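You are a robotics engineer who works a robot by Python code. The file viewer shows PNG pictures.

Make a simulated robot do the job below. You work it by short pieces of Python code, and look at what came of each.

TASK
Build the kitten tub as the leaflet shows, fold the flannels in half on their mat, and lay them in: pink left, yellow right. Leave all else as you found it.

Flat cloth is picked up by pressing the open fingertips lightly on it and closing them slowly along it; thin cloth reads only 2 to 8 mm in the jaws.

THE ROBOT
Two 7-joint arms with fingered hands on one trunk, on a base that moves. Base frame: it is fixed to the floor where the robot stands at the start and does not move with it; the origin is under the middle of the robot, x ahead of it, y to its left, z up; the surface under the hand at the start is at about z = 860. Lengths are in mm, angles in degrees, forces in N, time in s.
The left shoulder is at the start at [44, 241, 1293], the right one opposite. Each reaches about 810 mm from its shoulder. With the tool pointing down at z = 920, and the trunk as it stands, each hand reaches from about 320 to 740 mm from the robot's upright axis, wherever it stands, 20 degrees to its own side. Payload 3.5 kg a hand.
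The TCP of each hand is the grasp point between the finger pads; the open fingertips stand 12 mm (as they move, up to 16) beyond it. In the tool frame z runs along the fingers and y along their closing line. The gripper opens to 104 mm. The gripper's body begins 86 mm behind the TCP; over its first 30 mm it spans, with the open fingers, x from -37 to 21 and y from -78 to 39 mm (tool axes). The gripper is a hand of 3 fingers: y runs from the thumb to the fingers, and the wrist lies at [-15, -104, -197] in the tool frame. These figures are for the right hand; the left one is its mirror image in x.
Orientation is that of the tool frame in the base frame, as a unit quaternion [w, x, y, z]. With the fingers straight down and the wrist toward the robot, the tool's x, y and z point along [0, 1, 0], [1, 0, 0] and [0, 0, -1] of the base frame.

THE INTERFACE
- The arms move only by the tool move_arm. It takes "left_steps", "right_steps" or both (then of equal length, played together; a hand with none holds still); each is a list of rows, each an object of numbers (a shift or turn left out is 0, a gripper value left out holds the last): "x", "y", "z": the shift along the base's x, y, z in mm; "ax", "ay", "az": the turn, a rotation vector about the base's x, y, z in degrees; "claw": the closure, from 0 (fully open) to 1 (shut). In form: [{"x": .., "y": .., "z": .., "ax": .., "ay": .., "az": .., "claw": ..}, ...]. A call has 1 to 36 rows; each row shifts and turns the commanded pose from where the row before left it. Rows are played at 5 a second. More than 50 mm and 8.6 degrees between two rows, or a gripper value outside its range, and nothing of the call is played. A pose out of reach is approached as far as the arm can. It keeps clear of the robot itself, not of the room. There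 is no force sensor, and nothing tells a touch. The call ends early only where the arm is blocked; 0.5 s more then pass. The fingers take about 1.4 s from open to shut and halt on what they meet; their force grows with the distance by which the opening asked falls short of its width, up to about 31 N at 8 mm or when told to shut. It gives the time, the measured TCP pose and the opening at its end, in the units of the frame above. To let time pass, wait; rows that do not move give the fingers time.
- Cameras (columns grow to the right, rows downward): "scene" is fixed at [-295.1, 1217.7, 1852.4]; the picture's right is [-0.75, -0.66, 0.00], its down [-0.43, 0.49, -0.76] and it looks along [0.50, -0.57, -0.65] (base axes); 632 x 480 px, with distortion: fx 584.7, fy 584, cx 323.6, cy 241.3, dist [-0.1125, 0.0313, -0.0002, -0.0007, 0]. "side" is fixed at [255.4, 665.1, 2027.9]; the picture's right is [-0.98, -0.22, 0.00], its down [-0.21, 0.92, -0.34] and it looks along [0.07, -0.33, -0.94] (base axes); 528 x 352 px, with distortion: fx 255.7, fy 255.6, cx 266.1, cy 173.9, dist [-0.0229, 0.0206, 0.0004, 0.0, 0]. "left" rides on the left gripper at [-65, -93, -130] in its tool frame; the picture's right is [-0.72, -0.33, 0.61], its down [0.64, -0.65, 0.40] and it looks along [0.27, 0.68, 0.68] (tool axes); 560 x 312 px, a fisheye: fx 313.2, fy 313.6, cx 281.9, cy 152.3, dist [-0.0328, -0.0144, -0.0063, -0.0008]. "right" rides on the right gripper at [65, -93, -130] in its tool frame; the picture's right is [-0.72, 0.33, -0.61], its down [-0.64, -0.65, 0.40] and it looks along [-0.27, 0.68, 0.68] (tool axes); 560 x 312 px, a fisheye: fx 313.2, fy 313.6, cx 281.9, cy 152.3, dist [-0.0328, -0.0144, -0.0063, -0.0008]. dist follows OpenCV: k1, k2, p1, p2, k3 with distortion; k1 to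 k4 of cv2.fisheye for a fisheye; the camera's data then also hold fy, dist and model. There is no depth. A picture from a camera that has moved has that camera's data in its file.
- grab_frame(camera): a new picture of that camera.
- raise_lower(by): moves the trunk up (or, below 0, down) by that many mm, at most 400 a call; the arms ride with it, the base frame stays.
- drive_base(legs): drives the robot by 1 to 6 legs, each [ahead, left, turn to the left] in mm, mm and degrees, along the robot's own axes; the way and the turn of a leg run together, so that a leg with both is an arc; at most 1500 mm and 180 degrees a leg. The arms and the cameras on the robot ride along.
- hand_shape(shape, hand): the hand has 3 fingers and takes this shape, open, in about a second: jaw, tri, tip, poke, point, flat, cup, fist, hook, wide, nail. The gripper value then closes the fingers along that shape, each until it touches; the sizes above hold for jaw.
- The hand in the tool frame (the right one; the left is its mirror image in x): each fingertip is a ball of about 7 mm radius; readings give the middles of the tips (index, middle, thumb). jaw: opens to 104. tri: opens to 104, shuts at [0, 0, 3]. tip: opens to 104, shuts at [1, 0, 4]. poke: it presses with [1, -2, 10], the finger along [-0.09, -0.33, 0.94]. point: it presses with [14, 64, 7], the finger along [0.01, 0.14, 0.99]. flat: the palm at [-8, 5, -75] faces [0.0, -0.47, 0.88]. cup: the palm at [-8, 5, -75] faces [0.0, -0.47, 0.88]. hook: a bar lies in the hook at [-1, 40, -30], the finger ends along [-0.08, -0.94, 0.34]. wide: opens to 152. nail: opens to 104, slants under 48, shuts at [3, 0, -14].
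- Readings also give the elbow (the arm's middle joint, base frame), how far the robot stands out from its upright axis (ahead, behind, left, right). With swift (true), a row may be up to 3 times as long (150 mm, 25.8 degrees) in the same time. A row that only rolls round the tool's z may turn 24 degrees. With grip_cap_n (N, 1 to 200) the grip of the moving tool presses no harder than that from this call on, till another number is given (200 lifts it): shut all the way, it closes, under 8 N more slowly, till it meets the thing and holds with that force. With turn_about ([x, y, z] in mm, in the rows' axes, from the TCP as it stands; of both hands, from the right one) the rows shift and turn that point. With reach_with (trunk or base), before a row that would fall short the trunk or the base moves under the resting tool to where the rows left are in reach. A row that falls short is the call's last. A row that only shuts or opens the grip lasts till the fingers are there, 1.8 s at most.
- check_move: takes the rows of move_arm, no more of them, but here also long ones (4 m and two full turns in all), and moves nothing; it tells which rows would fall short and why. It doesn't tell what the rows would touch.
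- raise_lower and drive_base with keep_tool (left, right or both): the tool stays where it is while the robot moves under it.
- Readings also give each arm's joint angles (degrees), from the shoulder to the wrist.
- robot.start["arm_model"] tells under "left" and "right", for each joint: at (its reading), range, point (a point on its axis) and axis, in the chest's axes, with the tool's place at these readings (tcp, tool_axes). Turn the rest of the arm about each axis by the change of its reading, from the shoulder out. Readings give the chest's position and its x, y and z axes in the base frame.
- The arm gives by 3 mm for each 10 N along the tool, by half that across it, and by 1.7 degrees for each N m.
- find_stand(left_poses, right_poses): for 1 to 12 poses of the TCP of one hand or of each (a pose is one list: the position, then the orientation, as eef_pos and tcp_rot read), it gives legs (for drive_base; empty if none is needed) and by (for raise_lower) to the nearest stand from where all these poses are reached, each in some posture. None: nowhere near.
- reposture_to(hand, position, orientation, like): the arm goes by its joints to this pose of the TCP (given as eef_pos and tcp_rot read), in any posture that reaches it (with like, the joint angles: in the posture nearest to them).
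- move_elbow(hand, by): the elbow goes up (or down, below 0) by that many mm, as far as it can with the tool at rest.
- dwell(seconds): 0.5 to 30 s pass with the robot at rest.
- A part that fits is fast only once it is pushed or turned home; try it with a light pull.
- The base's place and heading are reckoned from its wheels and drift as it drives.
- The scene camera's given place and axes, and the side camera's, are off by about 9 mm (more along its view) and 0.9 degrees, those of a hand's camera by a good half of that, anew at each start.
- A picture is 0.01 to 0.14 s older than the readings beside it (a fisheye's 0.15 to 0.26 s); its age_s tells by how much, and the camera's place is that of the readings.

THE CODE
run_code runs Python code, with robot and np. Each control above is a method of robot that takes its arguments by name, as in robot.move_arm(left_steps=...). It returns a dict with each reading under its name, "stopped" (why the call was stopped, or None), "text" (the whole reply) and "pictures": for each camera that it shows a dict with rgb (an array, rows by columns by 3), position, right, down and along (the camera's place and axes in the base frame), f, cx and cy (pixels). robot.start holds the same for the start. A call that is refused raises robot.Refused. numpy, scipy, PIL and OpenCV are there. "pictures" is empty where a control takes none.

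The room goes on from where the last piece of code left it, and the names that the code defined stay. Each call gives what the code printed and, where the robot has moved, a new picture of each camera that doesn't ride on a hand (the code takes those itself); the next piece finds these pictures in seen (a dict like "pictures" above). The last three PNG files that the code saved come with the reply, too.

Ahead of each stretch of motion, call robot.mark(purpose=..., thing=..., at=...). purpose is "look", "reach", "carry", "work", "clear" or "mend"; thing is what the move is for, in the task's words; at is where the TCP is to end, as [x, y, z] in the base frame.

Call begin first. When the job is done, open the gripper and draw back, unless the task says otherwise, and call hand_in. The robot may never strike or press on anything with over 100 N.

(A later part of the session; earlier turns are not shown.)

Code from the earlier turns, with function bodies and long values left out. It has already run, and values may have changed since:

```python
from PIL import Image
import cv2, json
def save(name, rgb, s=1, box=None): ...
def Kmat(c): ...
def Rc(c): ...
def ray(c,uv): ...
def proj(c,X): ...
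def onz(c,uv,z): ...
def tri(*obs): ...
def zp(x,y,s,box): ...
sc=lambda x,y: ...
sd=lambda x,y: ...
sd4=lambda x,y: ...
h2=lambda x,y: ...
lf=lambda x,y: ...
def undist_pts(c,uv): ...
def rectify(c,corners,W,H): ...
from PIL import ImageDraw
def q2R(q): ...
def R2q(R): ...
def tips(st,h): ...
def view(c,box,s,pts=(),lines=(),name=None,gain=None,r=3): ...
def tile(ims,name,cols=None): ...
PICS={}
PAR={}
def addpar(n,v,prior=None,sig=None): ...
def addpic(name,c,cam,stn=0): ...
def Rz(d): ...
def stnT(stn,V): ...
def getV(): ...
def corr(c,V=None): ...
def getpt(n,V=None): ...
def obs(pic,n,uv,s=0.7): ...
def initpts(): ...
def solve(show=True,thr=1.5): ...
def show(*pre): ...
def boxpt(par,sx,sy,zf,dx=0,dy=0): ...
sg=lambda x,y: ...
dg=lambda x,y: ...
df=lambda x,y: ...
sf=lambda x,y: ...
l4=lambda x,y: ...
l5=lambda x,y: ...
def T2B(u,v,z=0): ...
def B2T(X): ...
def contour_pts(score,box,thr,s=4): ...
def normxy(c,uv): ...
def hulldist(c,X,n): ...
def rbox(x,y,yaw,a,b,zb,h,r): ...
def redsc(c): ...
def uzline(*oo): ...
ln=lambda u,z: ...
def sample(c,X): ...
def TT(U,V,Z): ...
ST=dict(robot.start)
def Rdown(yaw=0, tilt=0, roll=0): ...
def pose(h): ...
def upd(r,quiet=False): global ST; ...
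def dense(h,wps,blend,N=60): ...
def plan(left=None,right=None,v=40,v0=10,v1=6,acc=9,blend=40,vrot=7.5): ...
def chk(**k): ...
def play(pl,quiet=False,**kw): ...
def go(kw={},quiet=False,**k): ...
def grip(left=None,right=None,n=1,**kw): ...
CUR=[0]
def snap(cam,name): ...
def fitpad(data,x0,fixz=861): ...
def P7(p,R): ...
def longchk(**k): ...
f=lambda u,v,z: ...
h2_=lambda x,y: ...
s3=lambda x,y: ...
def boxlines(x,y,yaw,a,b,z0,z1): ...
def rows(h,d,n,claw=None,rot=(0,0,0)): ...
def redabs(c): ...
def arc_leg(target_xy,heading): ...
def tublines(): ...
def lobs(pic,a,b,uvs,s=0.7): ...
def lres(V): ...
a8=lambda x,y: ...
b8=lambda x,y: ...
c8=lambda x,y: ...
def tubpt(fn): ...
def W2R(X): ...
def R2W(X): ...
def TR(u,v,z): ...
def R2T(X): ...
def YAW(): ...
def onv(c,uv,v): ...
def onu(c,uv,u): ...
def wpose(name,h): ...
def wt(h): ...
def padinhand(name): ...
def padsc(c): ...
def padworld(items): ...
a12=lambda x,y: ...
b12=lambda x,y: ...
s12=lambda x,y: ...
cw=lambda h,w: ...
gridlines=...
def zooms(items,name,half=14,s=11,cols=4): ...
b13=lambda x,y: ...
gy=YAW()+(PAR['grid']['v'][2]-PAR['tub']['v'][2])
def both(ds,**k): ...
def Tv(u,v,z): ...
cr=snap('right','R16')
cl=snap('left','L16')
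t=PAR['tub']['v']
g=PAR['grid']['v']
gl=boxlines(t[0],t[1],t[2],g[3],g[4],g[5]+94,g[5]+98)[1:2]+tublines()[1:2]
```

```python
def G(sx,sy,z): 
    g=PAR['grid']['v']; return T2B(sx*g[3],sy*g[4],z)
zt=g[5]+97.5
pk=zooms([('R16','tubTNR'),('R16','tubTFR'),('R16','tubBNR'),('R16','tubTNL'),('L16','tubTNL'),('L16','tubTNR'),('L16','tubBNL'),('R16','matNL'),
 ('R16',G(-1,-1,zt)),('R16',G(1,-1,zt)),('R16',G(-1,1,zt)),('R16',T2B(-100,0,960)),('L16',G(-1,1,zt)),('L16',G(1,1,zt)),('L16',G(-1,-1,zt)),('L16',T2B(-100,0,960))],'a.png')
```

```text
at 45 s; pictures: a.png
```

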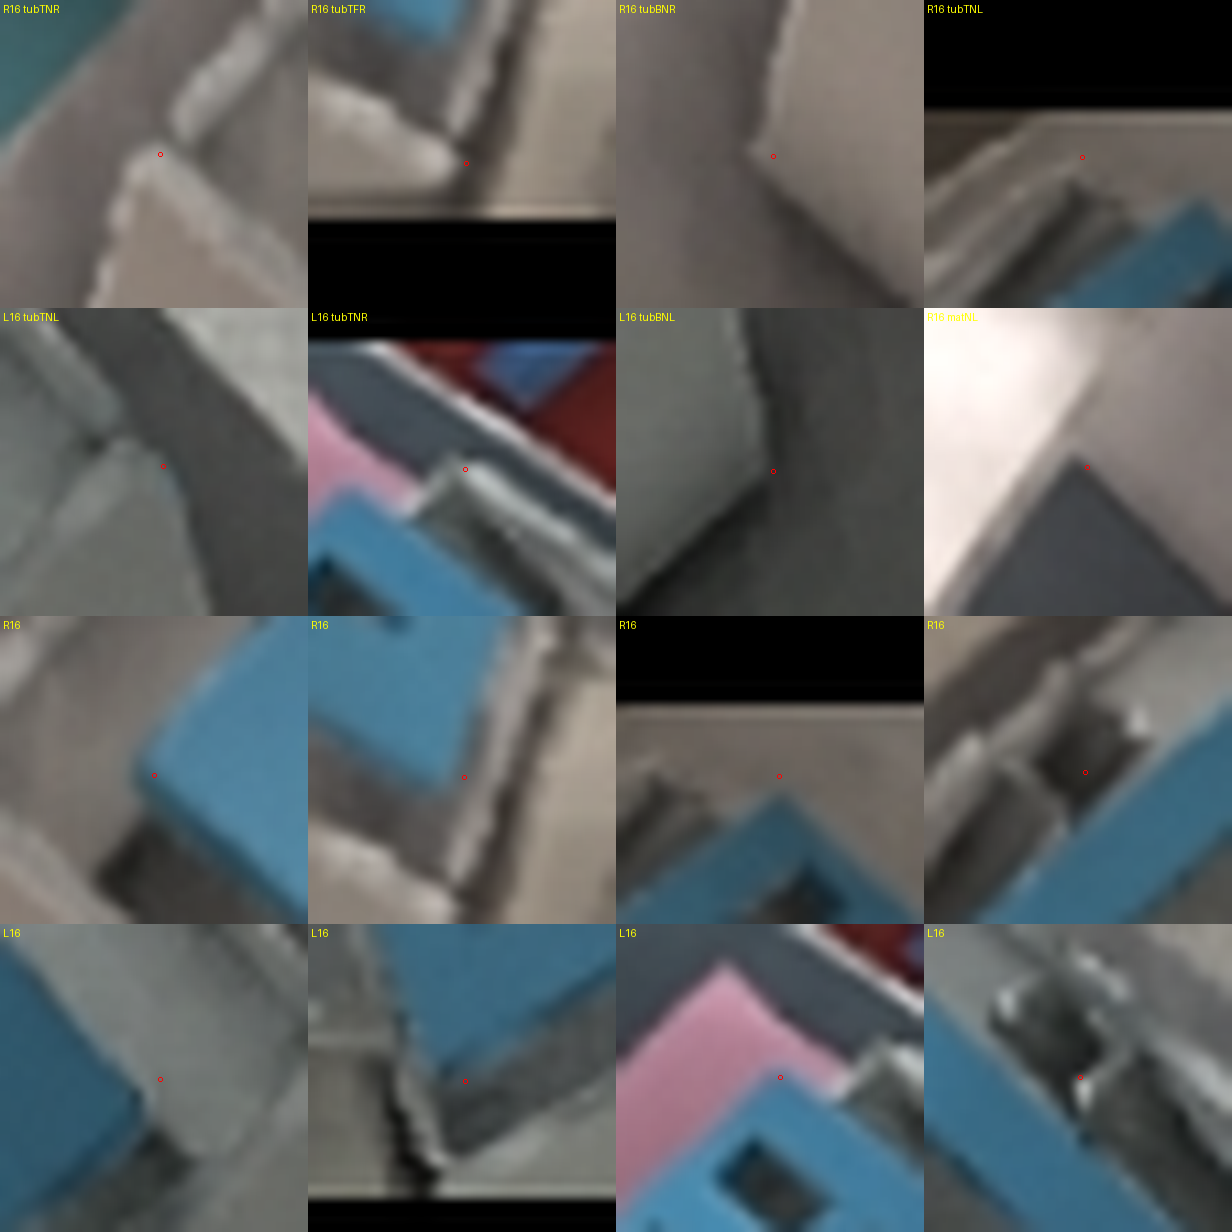

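```python
import matplotlib; matplotlib.use('Agg'); import matplotlib.pyplot as plt
fig,ax=plt.subplots(4,1,figsize=(12,13))
for k,(nm,sg_) in enumerate((('L16',1),('R16',-1))):
    c=corr(nm); vv=np.arange(135,175,0.25)
    for j,ur in enumerate(((-80,-35),(45,80))):
        uu=np.arange(*ur,1.0); a=sample(c,TT(uu[None],sg_*vv[:,None],963.2)).mean(1)
        for ch,col in zip(range(3),'rgb'): ax[2*k+j].plot(vv,a[:,ch],col)
        o=B2T(c['position']); 
        for z,col in((g[5]+97.5,'k'),(g[5]+93.5,'m')):
            vp=o[1]+(sg_*157.9-o[1])*(963.2-o[2])/(z-o[2]); ax[2*k+j].axvline(sg_*vp,color=col)
        ax[2*k+j].axvline(163.2,color='c'); ax[2*k+j].set_title(nm+str(ur)); ax[2*k+j].set_xticks(range(135,175)); ax[2*k+j].grid()
plt.tight_layout(); plt.savefig('a.png',dpi=90); plt.close()
```

```text
Traceback (most recent call last):
  File "code42", line 2, in <module>
    import matplotlib; matplotlib.use('Agg'); import matplotlib.pyplot as plt
    ^^^^^^^^^^^^^^^^^
ModuleNotFoundError: No module named 'matplotlib'
at 45 s; pictures: none, as the robot has not moved
```

```python
ims=[]
for k,(nm,sg_) in enumerate((('L16',1),('R16',-1))):
    c=corr(nm); vv=np.arange(135,175,1/12); uu=np.arange(-115,115,0.2)
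    a=np.clip(sample(c,TT(uu[None],sg_*vv[:,None],963.2)),0,255).astype(np.uint8); im=Image.fromarray(a); d=ImageDraw.Draw(im); o=B2T(c['position'])
    for z,col in((g[5]+97.5,'red'),(g[5]+93.5,'magenta')):
        f_=(963.2-o[2])/(z-o[2]); vp=sg_*(o[1]+(sg_*157.9-o[1])*f_); y=(vp-135)*12
        for x in range(0,1150,100): d.line([(x,y),(x+15,y)],fill=col)
        for su in(-1,1): x=(o[0]+(su*93.7-o[0])*f_+115)*5; d.line([(x,60),(x,100)],fill=col)
    for v_,col in((163.2,'cyan'),(160,'yellow')):
        for x in range(0,1150,100): d.line([(x,(v_-135)*12),(x+15,(v_-135)*12)],fill=col)
    for su in(-1,1): x=(su*107.8+115)*5; d.line([(x,60),(x,100)],fill='cyan')
    ims.append(im)
tile(ims,'a.png',1)
```

```text
at 45 s; pictures: a.png
```

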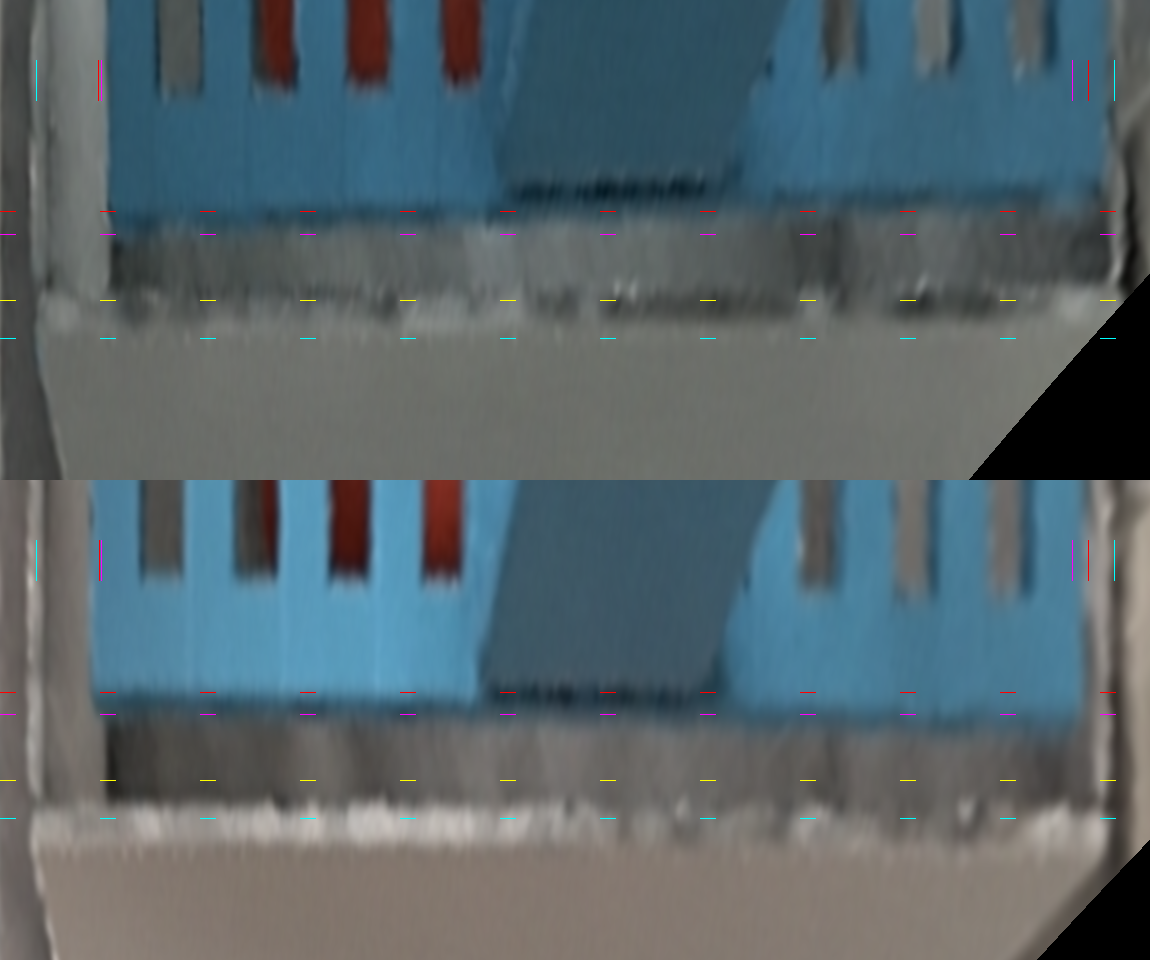

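```python
pl,pr=pose('left')[0],pose('right')[0]
dl,dr=Tv(-1.8,-0.6,0),Tv(0.6,-0.6,0)
go(left=[(pl+dl+[0,0,-4],),(pl+dl+[0,0,-28],)],right=[(pr+dr+[0,0,-4],),(pr+dr+[0,0,-28],)],v=7,v0=4,v1=6,blend=2)
for h in('left','right'): print(h,R2T(pose(h)[0]),ST[h+'_fingertips'])
cr=snap('right','R17'); cl=snap('left','L17')
view(cr,(0,0,560,312),2.3,name='a.png'); view(cl,(0,0,560,312),2.3,name='b.png')
```

```text
left [ 320.   428.8 1027.8] yaw -81.6 z [0.003, -0.008, -1.0] w 6.7 q [51.5, 13.6, -52.4, 105.1, 65.3, -84.1, -20.7]
right [ 370.4  122.  1029.3] yaw 98.6 z [0.002, 0.0, -1.0] w 5.4 q [28.8, 65.3, -19.0, 99.9, 104.0, -88.5, -69.4]
t 46.0 base [-64.0, 406.4, 9.0] chest [-37.2, 411.7, 1295.2]
left [  -3.1  155.5 1027.8] [[-3.8, 7.1, 2.2], [11.7, 7.6, 3.5], [-0.1, -6.7, 1.8]]
right [   0.4 -155.3 1029.3] [[5.7, 8.5, 2.7], [-9.4, 9.2, 2.7], [1.5, -6.0, 2.4]]
at 46 s; pictures: scene, side, a.png, b.png
```

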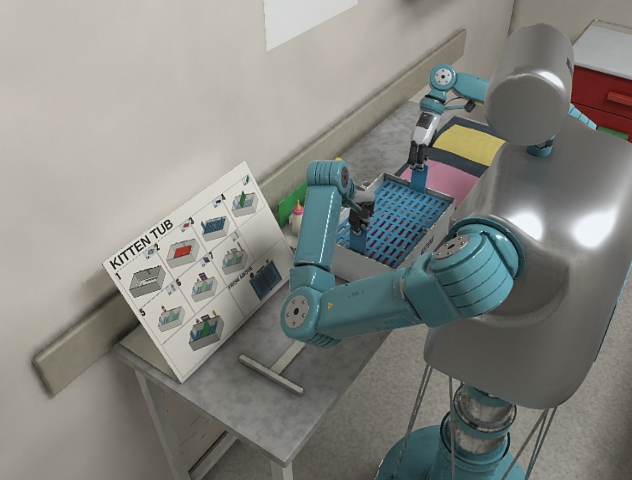

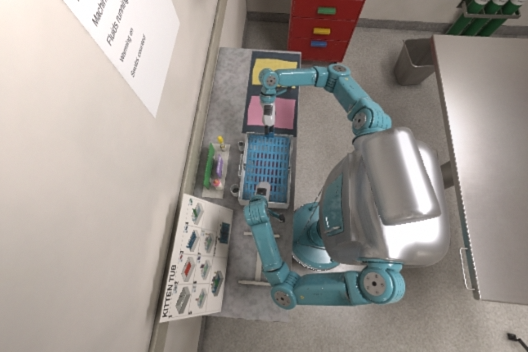

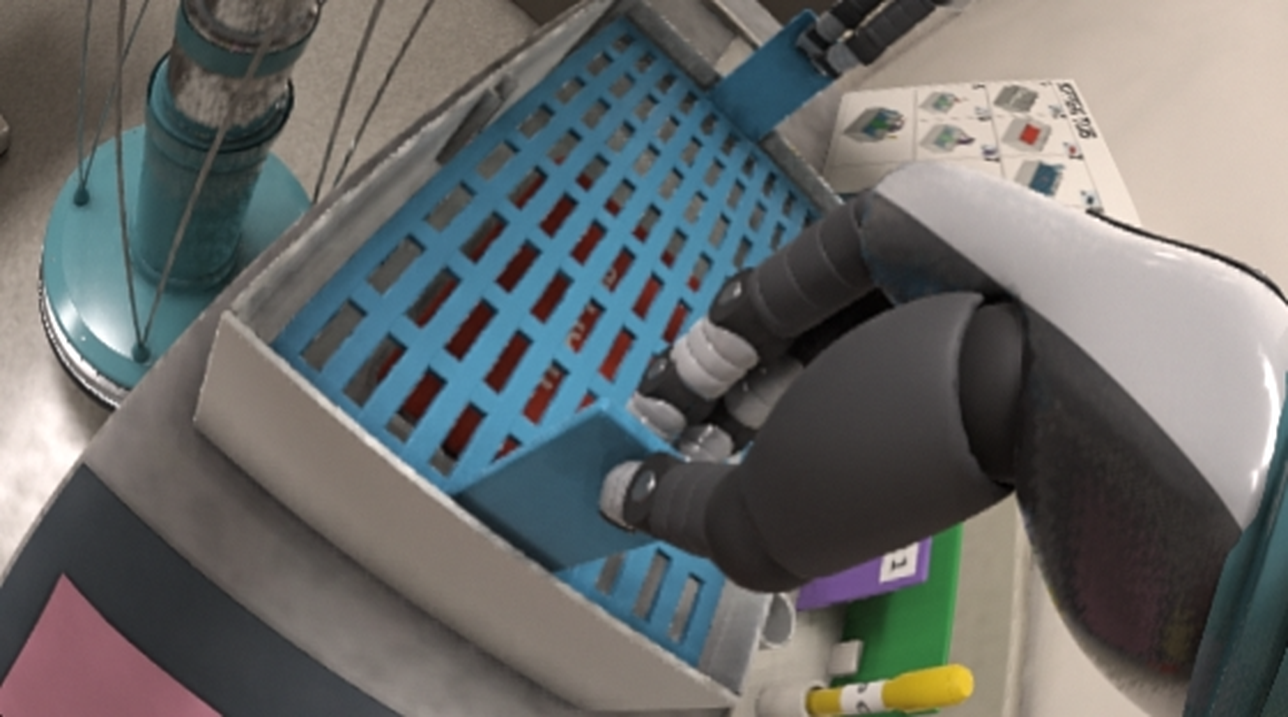

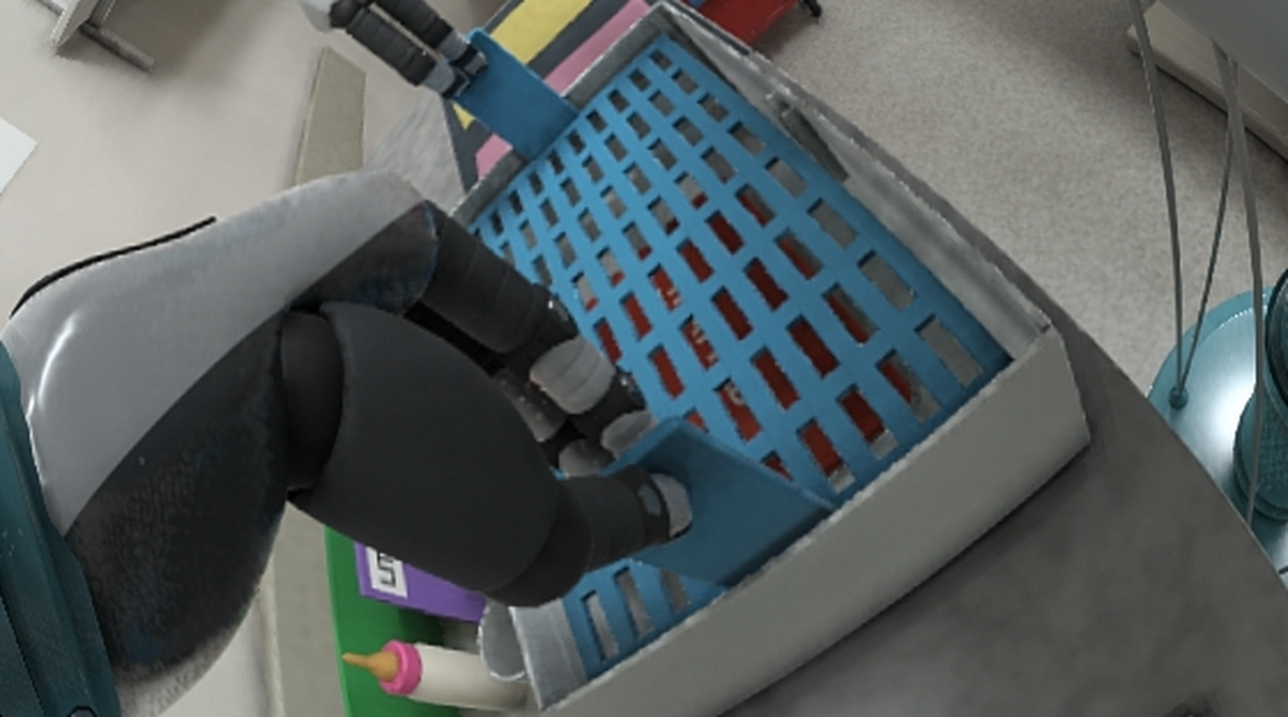

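```python
both([Tv(0,0,-54.5)],v=12,v0=7,v1=2.5,acc=2.5)
for h in('left','right'): print(h,R2T(pose(h)[0]),ST[h+'_fingertips'])
cr=snap('right','R18'); cl=snap('left','L18')
view(cr,(0,0,560,312),2.3,name='a.png'); view(cl,(0,0,560,312),2.3,name='b.png')
```

```text
left [320.2 428.9 974.6] yaw -81.6 z [0.003, -0.01, -1.0] w 6.7 q [46.7, 14.6, -55.0, 101.4, 62.2, -78.2, -25.9]
right [371.1 122.  975.8] yaw 98.5 z [0.004, 0.002, -1.0] w 5.2 q [24.6, 62.3, -20.9, 96.2, 100.2, -84.4, -74.8]
t 47.8 base [-64.0, 406.4, 9.0] chest [-39.5, 412.8, 1294.8]
left [ -2.9 155.6 974.6] [[-3.8, 7.1, 2.2], [11.7, 7.6, 3.5], [-0.1, -6.7, 1.8]]
right [   1.1 -155.5  975.8] [[5.7, 8.5, 2.7], [-9.4, 9.2, 2.7], [1.5, -6.0, 2.4]]
at 48 s; pictures: scene, side, a.png, b.png
```

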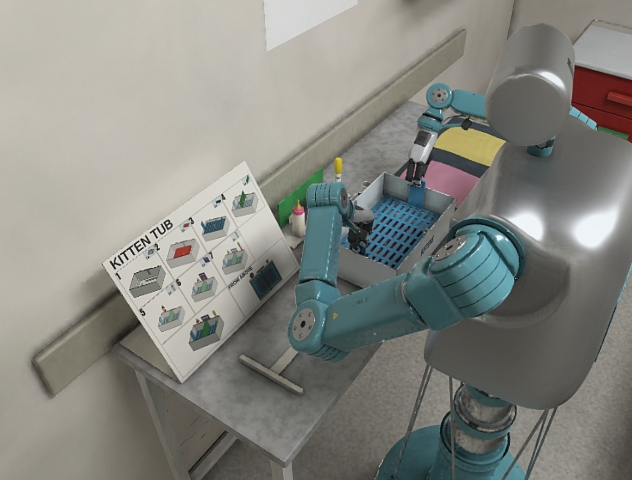

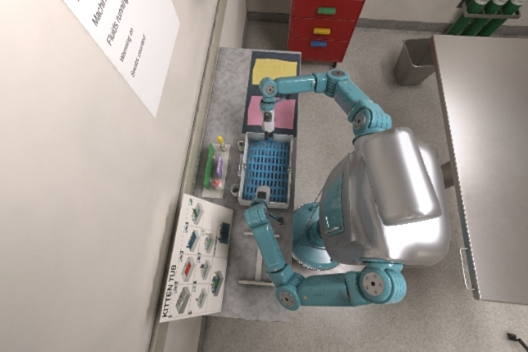

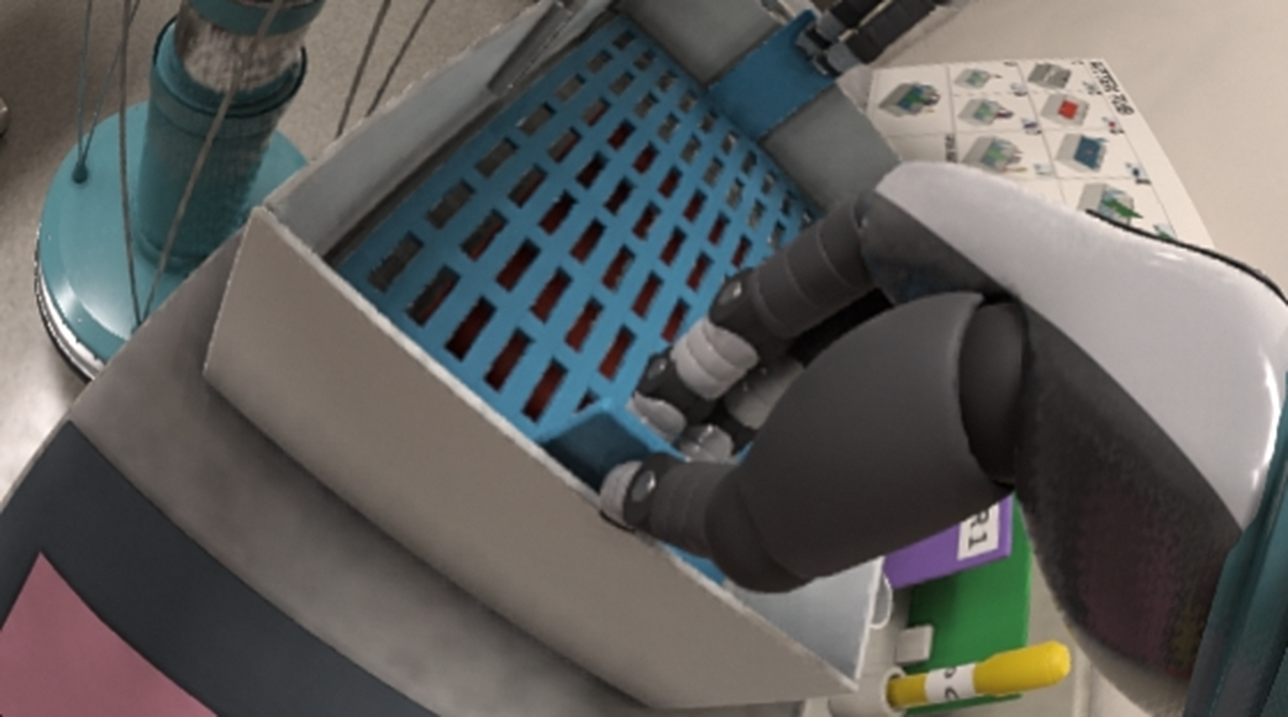

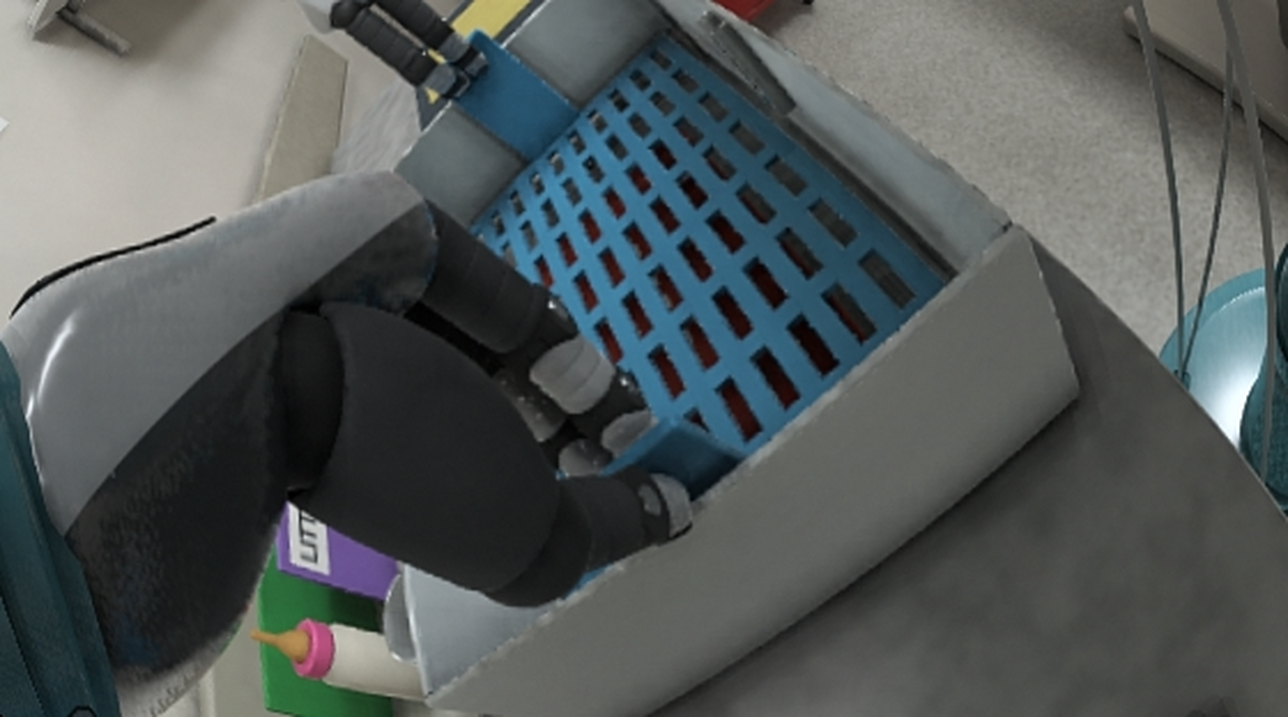

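```python
def handcam(h,p,R):
    # camera of hand h for a TCP pose given in the robot's reported frame
    c=dict(PICS['L18' if h=='left' else 'R18']); st=c['st']; p0=np.array(st[h+'_eef_pos']); R0=q2R(st[h+'_tcp_rot']); M=R@R0.T
    c.update(position=p+M@(c['position']-p0),right=M@c['right'],down=M@c['down'],along=M@c['along'],stn=CUR[0],name='x'); return corr(c)
for pos,yw in[((-40,330,1060),-30),((-20,300,1050),-35),((-60,280,1060),-25),((0,320,1040),-45)]:
    c=handcam('left',TR(*pos),Rdown(YAW()+yw))
    print(pos,yw,[proj(c,T2B(*q)).round().tolist() for q in[(130,95,955),(115,0,960),(125,-110,955),(100,0,960),(-100,0,960),(216,89,950),(269,0,950),(222,-109,980)]])
Y=YAW()
longchk(right=[(TR(0,-156,1010),Rdown(Y+90)),(TR(150,-60,1050),Rdown(Y+40)),(TR(269,0,1000),Rdown(Y)),(TR(269,0,936),Rdown(Y)),(TR(269,0,1075),Rdown(Y)),(TR(0,0,1075),Rdown(Y+90)),(TR(0,0,966),Rdown(Y+90)),(TR(0,0,1050),Rdown(Y+90)),(TR(216,89,1020),Rdown(Y+10)),(TR(216,89,935),Rdown(Y+10)),(TR(216,89,1050),Rdown(Y+10))])
longchk(left=[(TR(0,156,1010),Rdown(Y-90)),(TR(-20,300,1050),Rdown(Y-35))])
```

```text
(-40, 330, 1060) -30 [[328.0, 22.0], [359.0, -26.0], [377.0, -60.0], [368.0, -27.0], [503.0, -28.0], [290.0, 24.0], [292.0, -10.0], [326.0, -61.0]]
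(-20, 300, 1050) -35 [[312.0, 42.0], [342.0, -12.0], [358.0, -50.0], [351.0, -13.0], [496.0, -24.0], [271.0, 46.0], [272.0, 9.0], [305.0, -47.0]]
(-60, 280, 1060) -25 [[316.0, 41.0], [354.0, -11.0], [378.0, -51.0], [362.0, -11.0], [506.0, -0.0], [281.0, 37.0], [289.0, -2.0], [326.0, -55.0]]
(0, 320, 1040) -45 [[295.0, 42.0], [318.0, -10.0], [328.0, -45.0], [327.0, -13.0], [465.0, -46.0], [253.0, 54.0], [249.0, 22.0], [276.0, -36.0]]
every row is in reach
right fingertips at the last pose, as now bent (base frame): [[552.0, 404.0, 1046.0], [558.0, 389.0, 1046.0], [540.0, 395.0, 1047.0]]
every row is in reach
left fingertips at the last pose, as now bent (base frame): [[286.0, 561.0, 1046.0], [294.0, 574.0, 1045.0], [275.0, 571.0, 1047.0]]
at 48 s; pictures: scene, side
```

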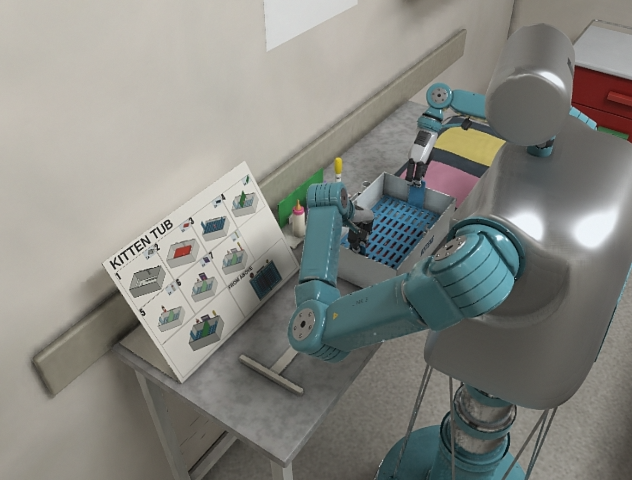

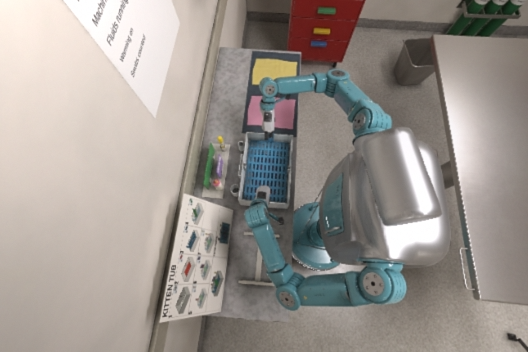

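```python
occ=np.array([(0,135),(95,90),(170,68),(190,80),(245,105),(280,130),(295,175),(305,240),(340,275),(340,312),(0,312)],np.float32)
def margin(c,Q):
    uv=proj(c,Q); m=[min(u[0],560-u[0],u[1],312-u[1],-cv2.pointPolygonTest(occ,(float(u[0]),float(u[1])),True)) for u in uv]; return min(m),uv
Q=np.array([T2B(*q) for q in[(130,95,950),(130,95,1030),(115,0,960),(115,0,1020),(125,-110,950),(125,-110,1020),(100,0,960),(-100,0,960),(-100,0,1000),(216,89,900),(269,0,950),(222,-109,980)]])
best=[]
for u in(-40,0,40):
  for v in(240,280,320):
    for z in(1020,1060,1100):
      for yw in(-30,-40,-50,-60,-70):
        for tl in(0,10,20,30):
            m,uv=margin(handcam('left',TR(u,v,z),Rdown(Y+yw,tl)),Q); best.append((round(m),u,v,z,yw,tl))
best.sort(reverse=True); print(best[:15]); print([b for b in best if b[5]==20][:5],[b for b in best if b[5]==10][:5])
```

```text
[(39, -40, 320, 1100, -50, 30), (38, 0, 280, 1100, -50, 30), (33, 0, 320, 1100, -50, 30), (32, 40, 320, 1100, -60, 30), (32, -40, 320, 1100, -40, 30), (32, -40, 280, 1100, -40, 30), (32, -40, 240, 1100, -40, 30), (29, 0, 240, 1100, -50, 30), (27, -40, 280, 1100, -50, 30), (26, 40, 280, 1100, -60, 30), (26, 0, 280, 1100, -50, 20), (25, 40, 240, 1100, -50, 20), (23, -40, 240, 1100, -40, 20), (23, -40, 240, 1060, -40, 30), (21, 0, 240, 1100, -40, 20)]
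[(26, 0, 280, 1100, -50, 20), (25, 40, 240, 1100, -50, 20), (23, -40, 240, 1100, -40, 20), (21, 0, 240, 1100, -40, 20), (21, -40, 320, 1100, -50, 20)] [(9, 40, 240, 1100, -50, 10), (5, 0, 280, 1100, -50, 10), (5, 0, 240, 1100, -50, 10), (5, -40, 240, 1100, -40, 10), (0, -40, 280, 1100, -50, 10)]
at 48 s; pictures: none, as the robot has not moved
```

```python
robot.mark(purpose='clear',thing='blue grid',at=[float(v) for v in TR(0,-156,1010)])
grip(left=cw('left',30),right=cw('right',30),quiet=True)
pl,pr=pose('left')[0],pose('right')[0]
kw=dict(left=[(pl+[0,0,45],None),(TR(-10,240,1075),Rdown(Y-68,15),cw('left',40)),(TR(-18,300,1097),Rdown(Y-52,26)),(TR(-20,310,1100),Rdown(Y-50,28))],
 right=[(pr+[0,0,45],None),(TR(130,-60,1050),Rdown(Y+42),cw('right',32)),(TR(262,0,1015),Rdown(Y+3)),(TR(268.8,0,985),Rdown(Y))])
r=chk(**kw)
if 'short' not in r['text']:
    robot.mark(purpose='reach',thing='green divider',at=[float(v) for v in TR(269,0,936)])
    go(**kw,blend=[20,50,20])
    cr=snap('right','R19'); cl=snap('left','L19'); cs=snap('scene','S19'); cd=snap('side','D19')
    ln=[[getpt('grnTL'),getpt('grnTR')],[getpt('crdTL'),getpt('crdTR')]]+tublines()[1:2]
    view(cr,(0,0,560,312),2.3,wt('right'),ln,name='a.png'); view(cl,(0,0,560,312),2.3,wt('left'),ln,name='b.png')
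```

```text
rows [17, 17]
left hand would fall short: row 15, 16 (row 15: joint 4 at its end (1 is at the shoulder); short by 4.0 mm and 1.0 degrees; the last pose is in reach with the trunk moved by 50.0 mm; with reach_with the robot looks for a place from which the rows are in reach)
left fingertips at the last pose, as now bent (base frame): [[291.0, 559.0, 1106.0], [303.0, 572.0, 1106.0], [265.0, 590.0, 1086.0]]
right fingertips at the last pose, as now bent (base frame): [[633.0, 325.0, 982.0], [635.0, 308.0, 982.0], [589.0, 312.0, 984.0]]
at 49 s; pictures: scene, side
```

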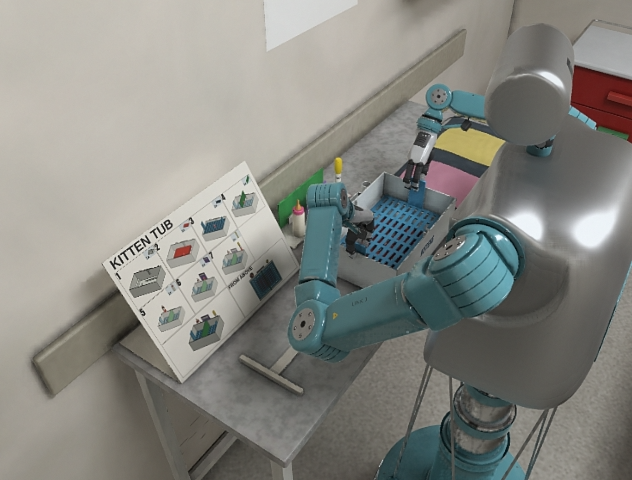

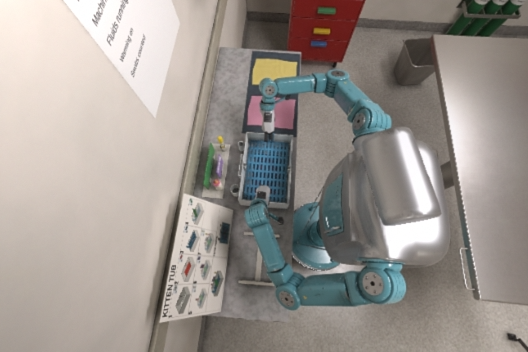

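```python
kw['left']=[(pl+[0,0,45],None),(TR(0,230,1070),Rdown(Y-70,12),cw('left',40)),(TR(14,285,1092),Rdown(Y-55,21)),(TR(15,295,1095),Rdown(Y-53,23))]
print(margin(handcam('left',*kw['left'][-1][:2]),Q)[0])
r=chk(**kw)
if 'short' not in r['text']:
    robot.mark(purpose='reach',thing='green divider',at=[float(v) for v in TR(269,0,936)])
    go(**kw,blend=[20,50,20])
    cr=snap('right','R19'); cl=snap('left','L19'); cs=snap('scene','S19'); cd=snap('side','D19')
    ln=[[getpt('grnTL'),getpt('grnTR')],[getpt('crdTL'),getpt('crdTR')]]+tublines()[1:2]
    view(cr,(0,0,560,312),2.3,wt('right'),ln,name='a.png'); view(cl,(0,0,560,312),2.3,wt('left'),ln,name='b.png')
```

```text
21.319508644731314
rows [17, 17]
every row is in reach
left fingertips at the last pose, as now bent (base frame): [[327.0, 549.0, 1099.0], [339.0, 561.0, 1099.0], [302.0, 582.0, 1082.0]]
right fingertips at the last pose, as now bent (base frame): [[633.0, 325.0, 982.0], [636.0, 308.0, 982.0], [589.0, 312.0, 984.0]]
left [ 315.7  569.6 1093.6] yaw -44.3 z [0.283, -0.274, -0.919] w 39.7 q [25.8, 40.4, -22.6, 136.6, 56.9, -66.2, 2.7]
right [610.6 314.  985.7] yaw 8.8 z [0.003, 0.003, -1.0] w 33.9 q [57.8, 19.1, -40.9, 67.5, 26.9, -70.4, 28.5]
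t 53.0 base [-63.9, 406.4, 9.0] chest [-38.7, 413.0, 1292.9]
at 53 s; pictures: scene, side, a.png, b.png
```

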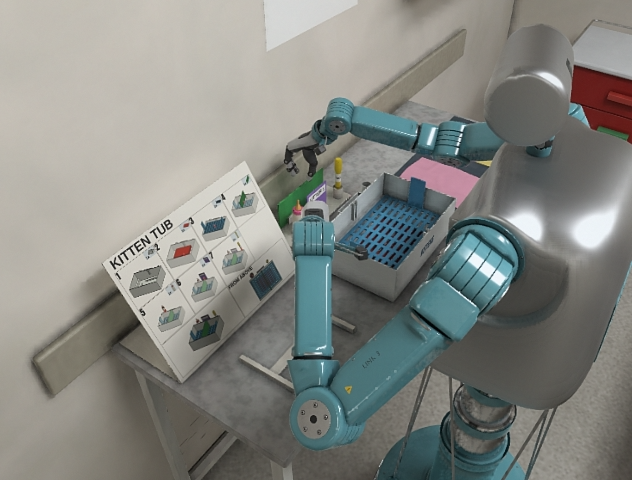

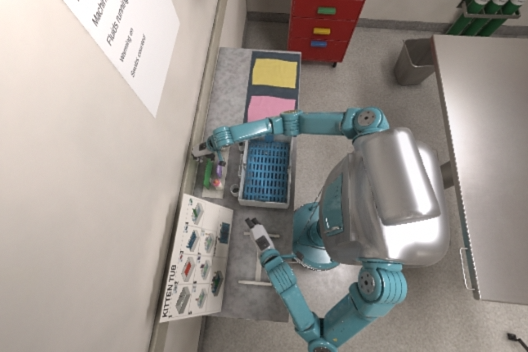

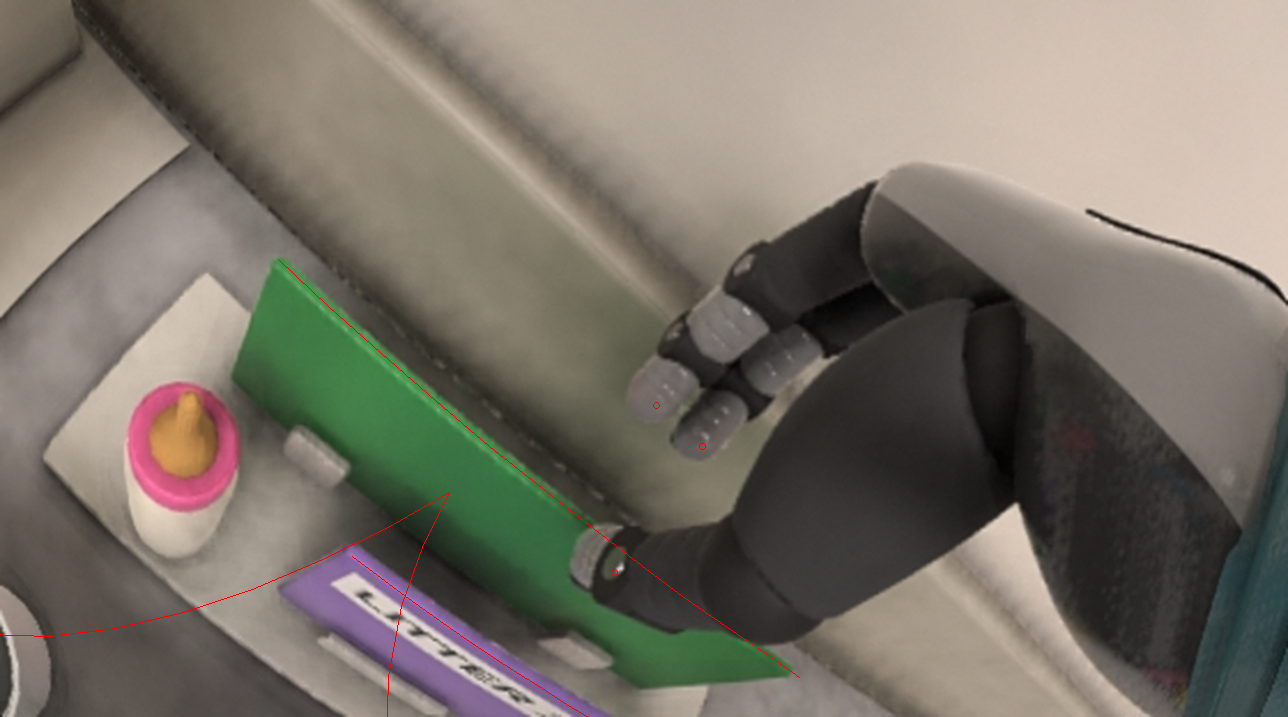

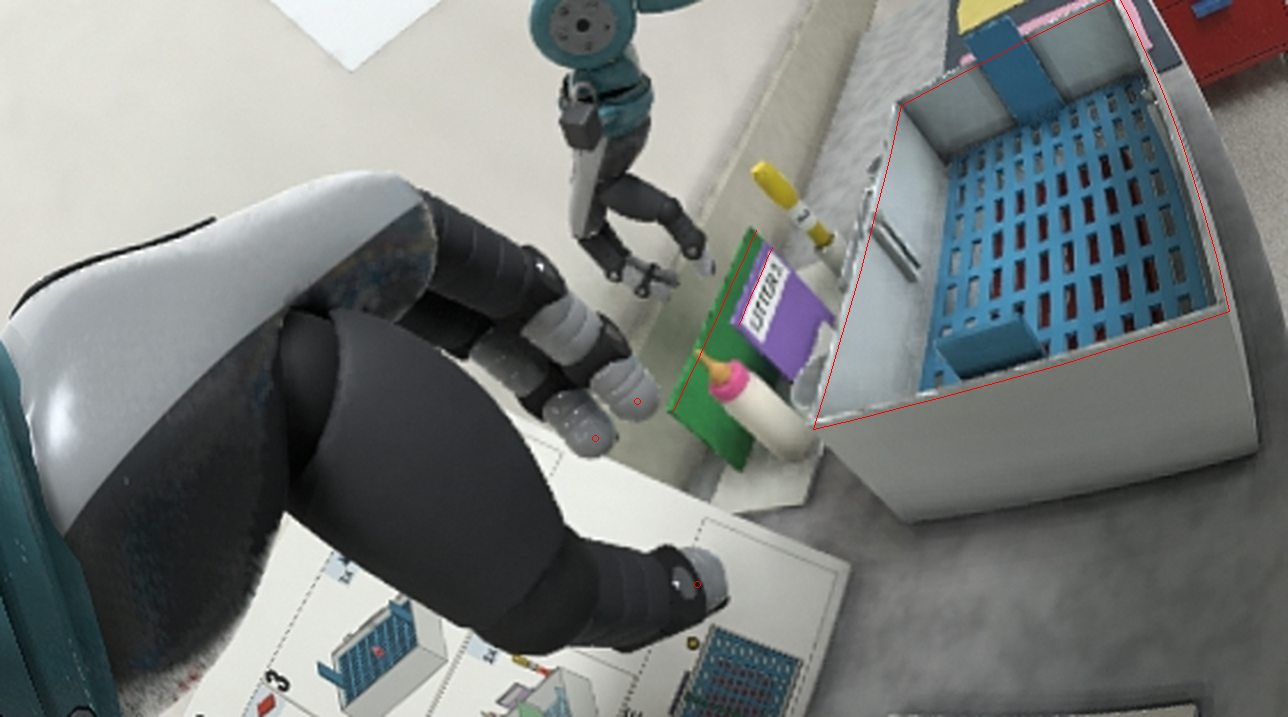

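```python
addpar('p_grnBL',T2B(268,102,866),sig=200); addpar('p_grnBR',T2B(266,-102,866),sig=200); addpar('p_crdBL',T2B(217,43,866),sig=200)
pk=zooms([('R19',n) for n in['grnTL','grnTR','grnBL','grnBR','crdTL','crdBL','trayFL','trayNL']]+[('L19',n) for n in['grnTL','grnTR','grnBL','crdTL','crdTR','crdBL','trayNL','tubTFL','tubTFR','tubTNL','tubBNL','tubBFL','leafBR','thTop','botTip']]+[('R19','botTip')],'a.png',half=12,s=10,cols=6)
view(cl,(280,50,420,220),7,name='b.png')
view(cr,(0,100,200,312),5.5,name='c.png')
```

```text
at 53 s; pictures: a.png, b.png, c.png
```

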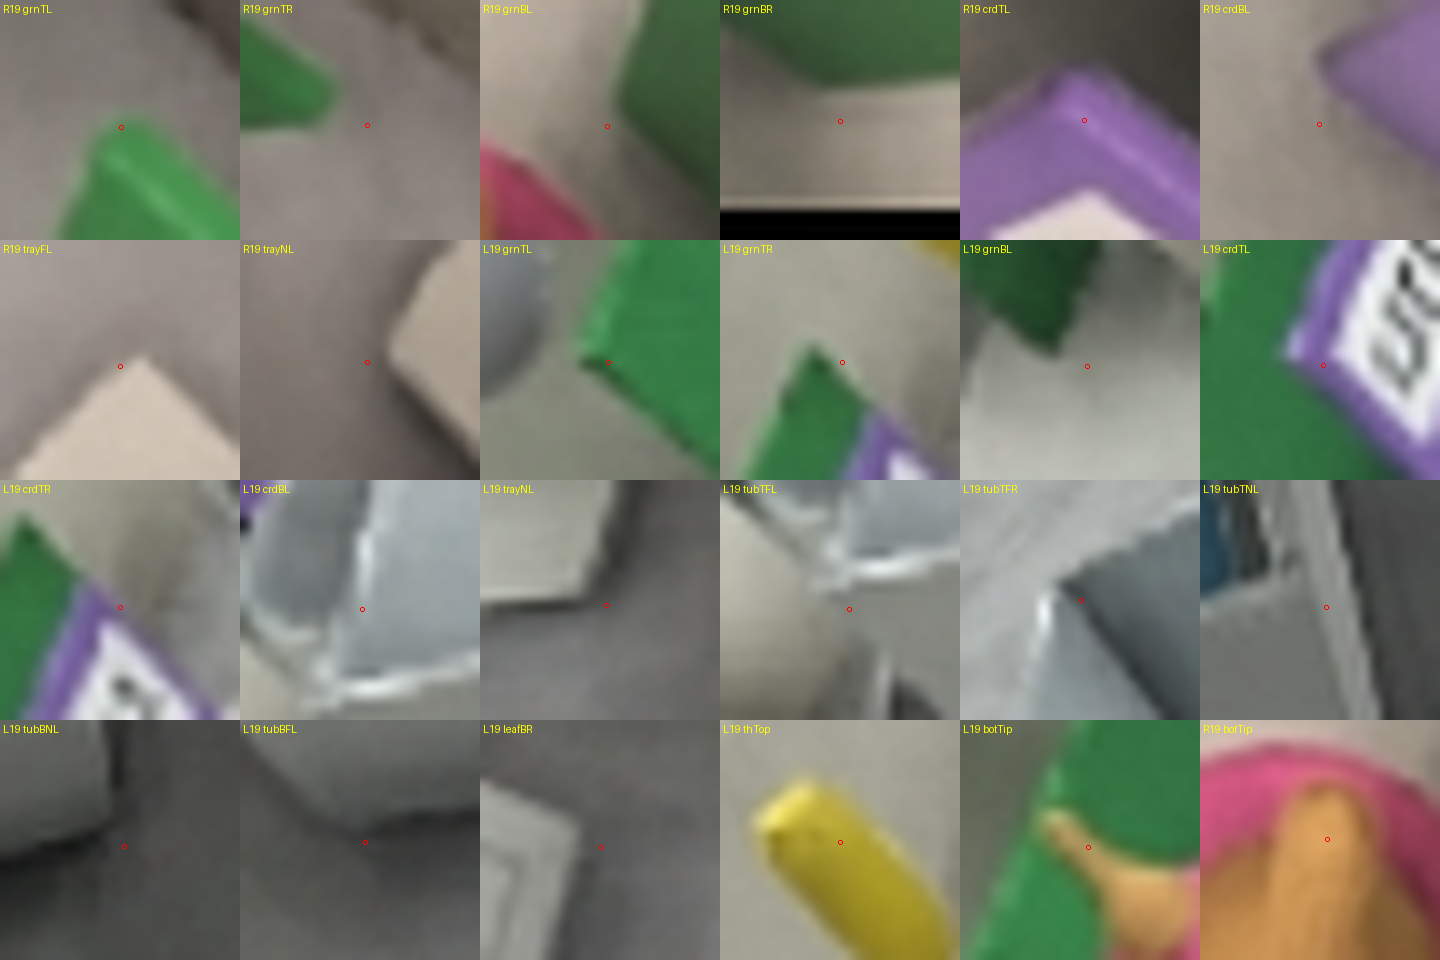

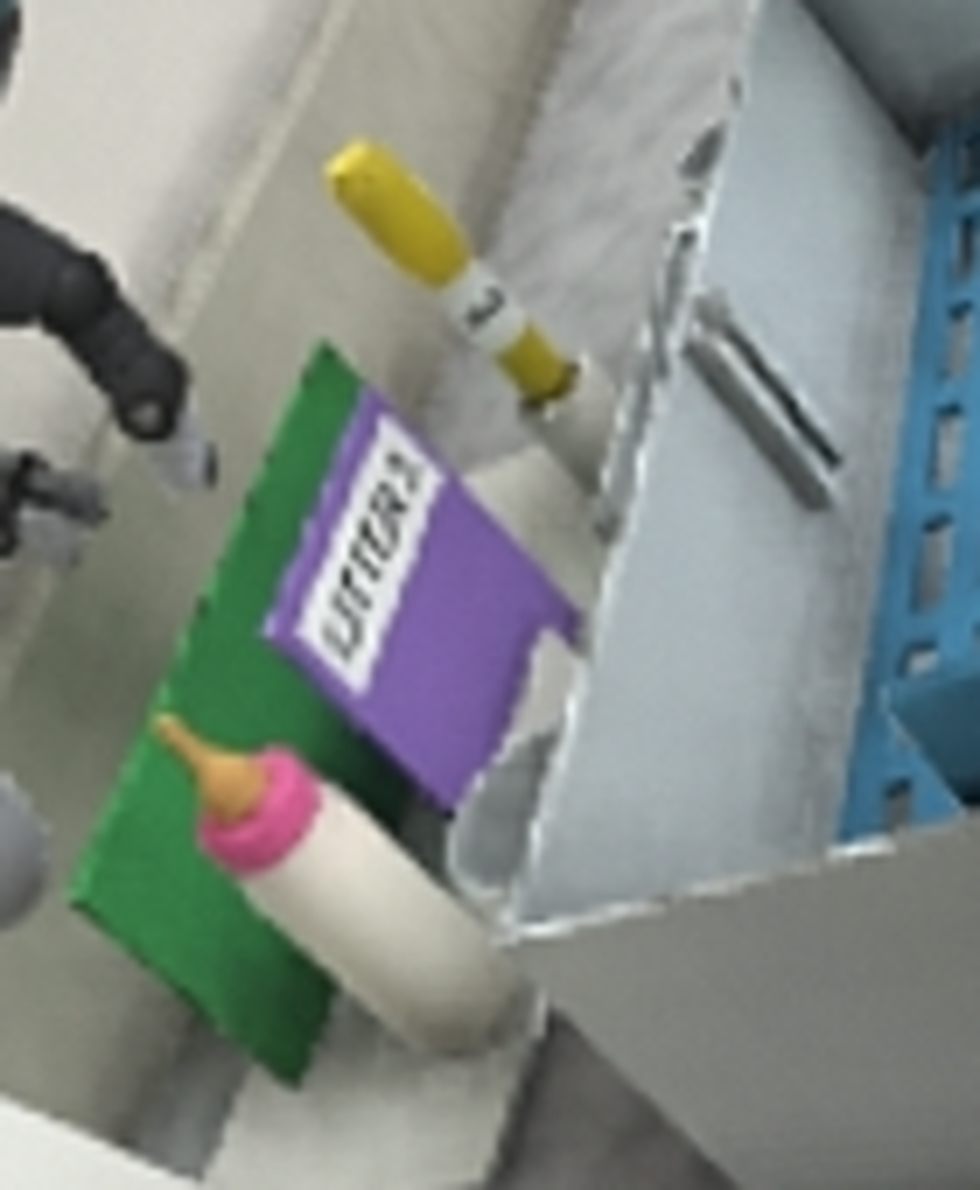

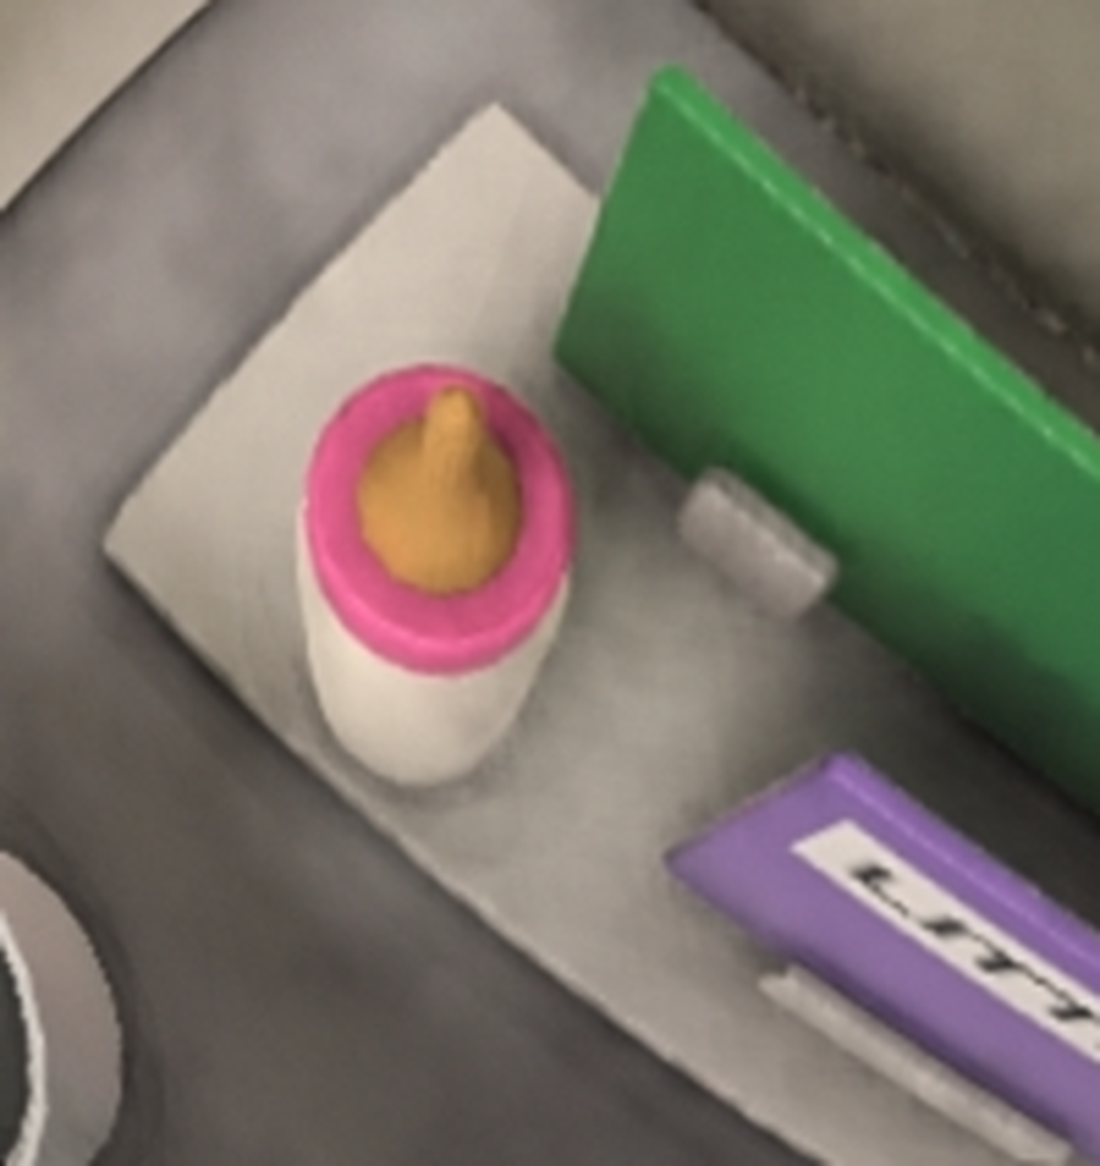

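```python
for cam,nm in(('left','L19'),('right','R19')):
    c2=robot.grab_frame(camera=cam)['pictures'][cam]; c1=PICS[nm]
    g1,g2=[cv2.cvtColor(c['rgb'],cv2.COLOR_RGB2GRAY).astype(np.float32) for c in(c1,c2)]
    sl=np.s_[:,330:] if cam=='left' else np.s_[:,:250]
    print(cam,cv2.phaseCorrelate(g1[sl],g2[sl]),c1['position'],c2['position'],np.round(c1['along'],4).tolist(),np.round(c2['along'],4).tolist(),c2['age_s'],ST[cam+'_eef_pos'])
    R=q2R(ST[cam+'_tcp_rot']); print((c2['position']-ST[cam+'_eef_pos'])@R)
```

```text
left ((0.008197269026766207, 0.006027961383296088), 0.9979916741450627) [ 172.1  617.3 1176.9] [ 172.1  617.3 1176.9] [0.83, -0.431, -0.3542] [0.83, -0.431, -0.3542] 0.22 [315.7, 569.6, 1093.6]
[ -65.8  -92.3 -130.3]
right ((-0.0033088471609801218, 0.002234057505745568), 1.0030626145839692) [ 510.6  365.3 1116.2] [ 510.6  365.3 1116.2] [0.7183, -0.1553, -0.6781] [0.7183, -0.1553, -0.6781] 0.223 [610.6, 314.0, 985.7]
[  66.3  -90.6 -130.6]
at 53 s; pictures: none, as the robot has not moved
```

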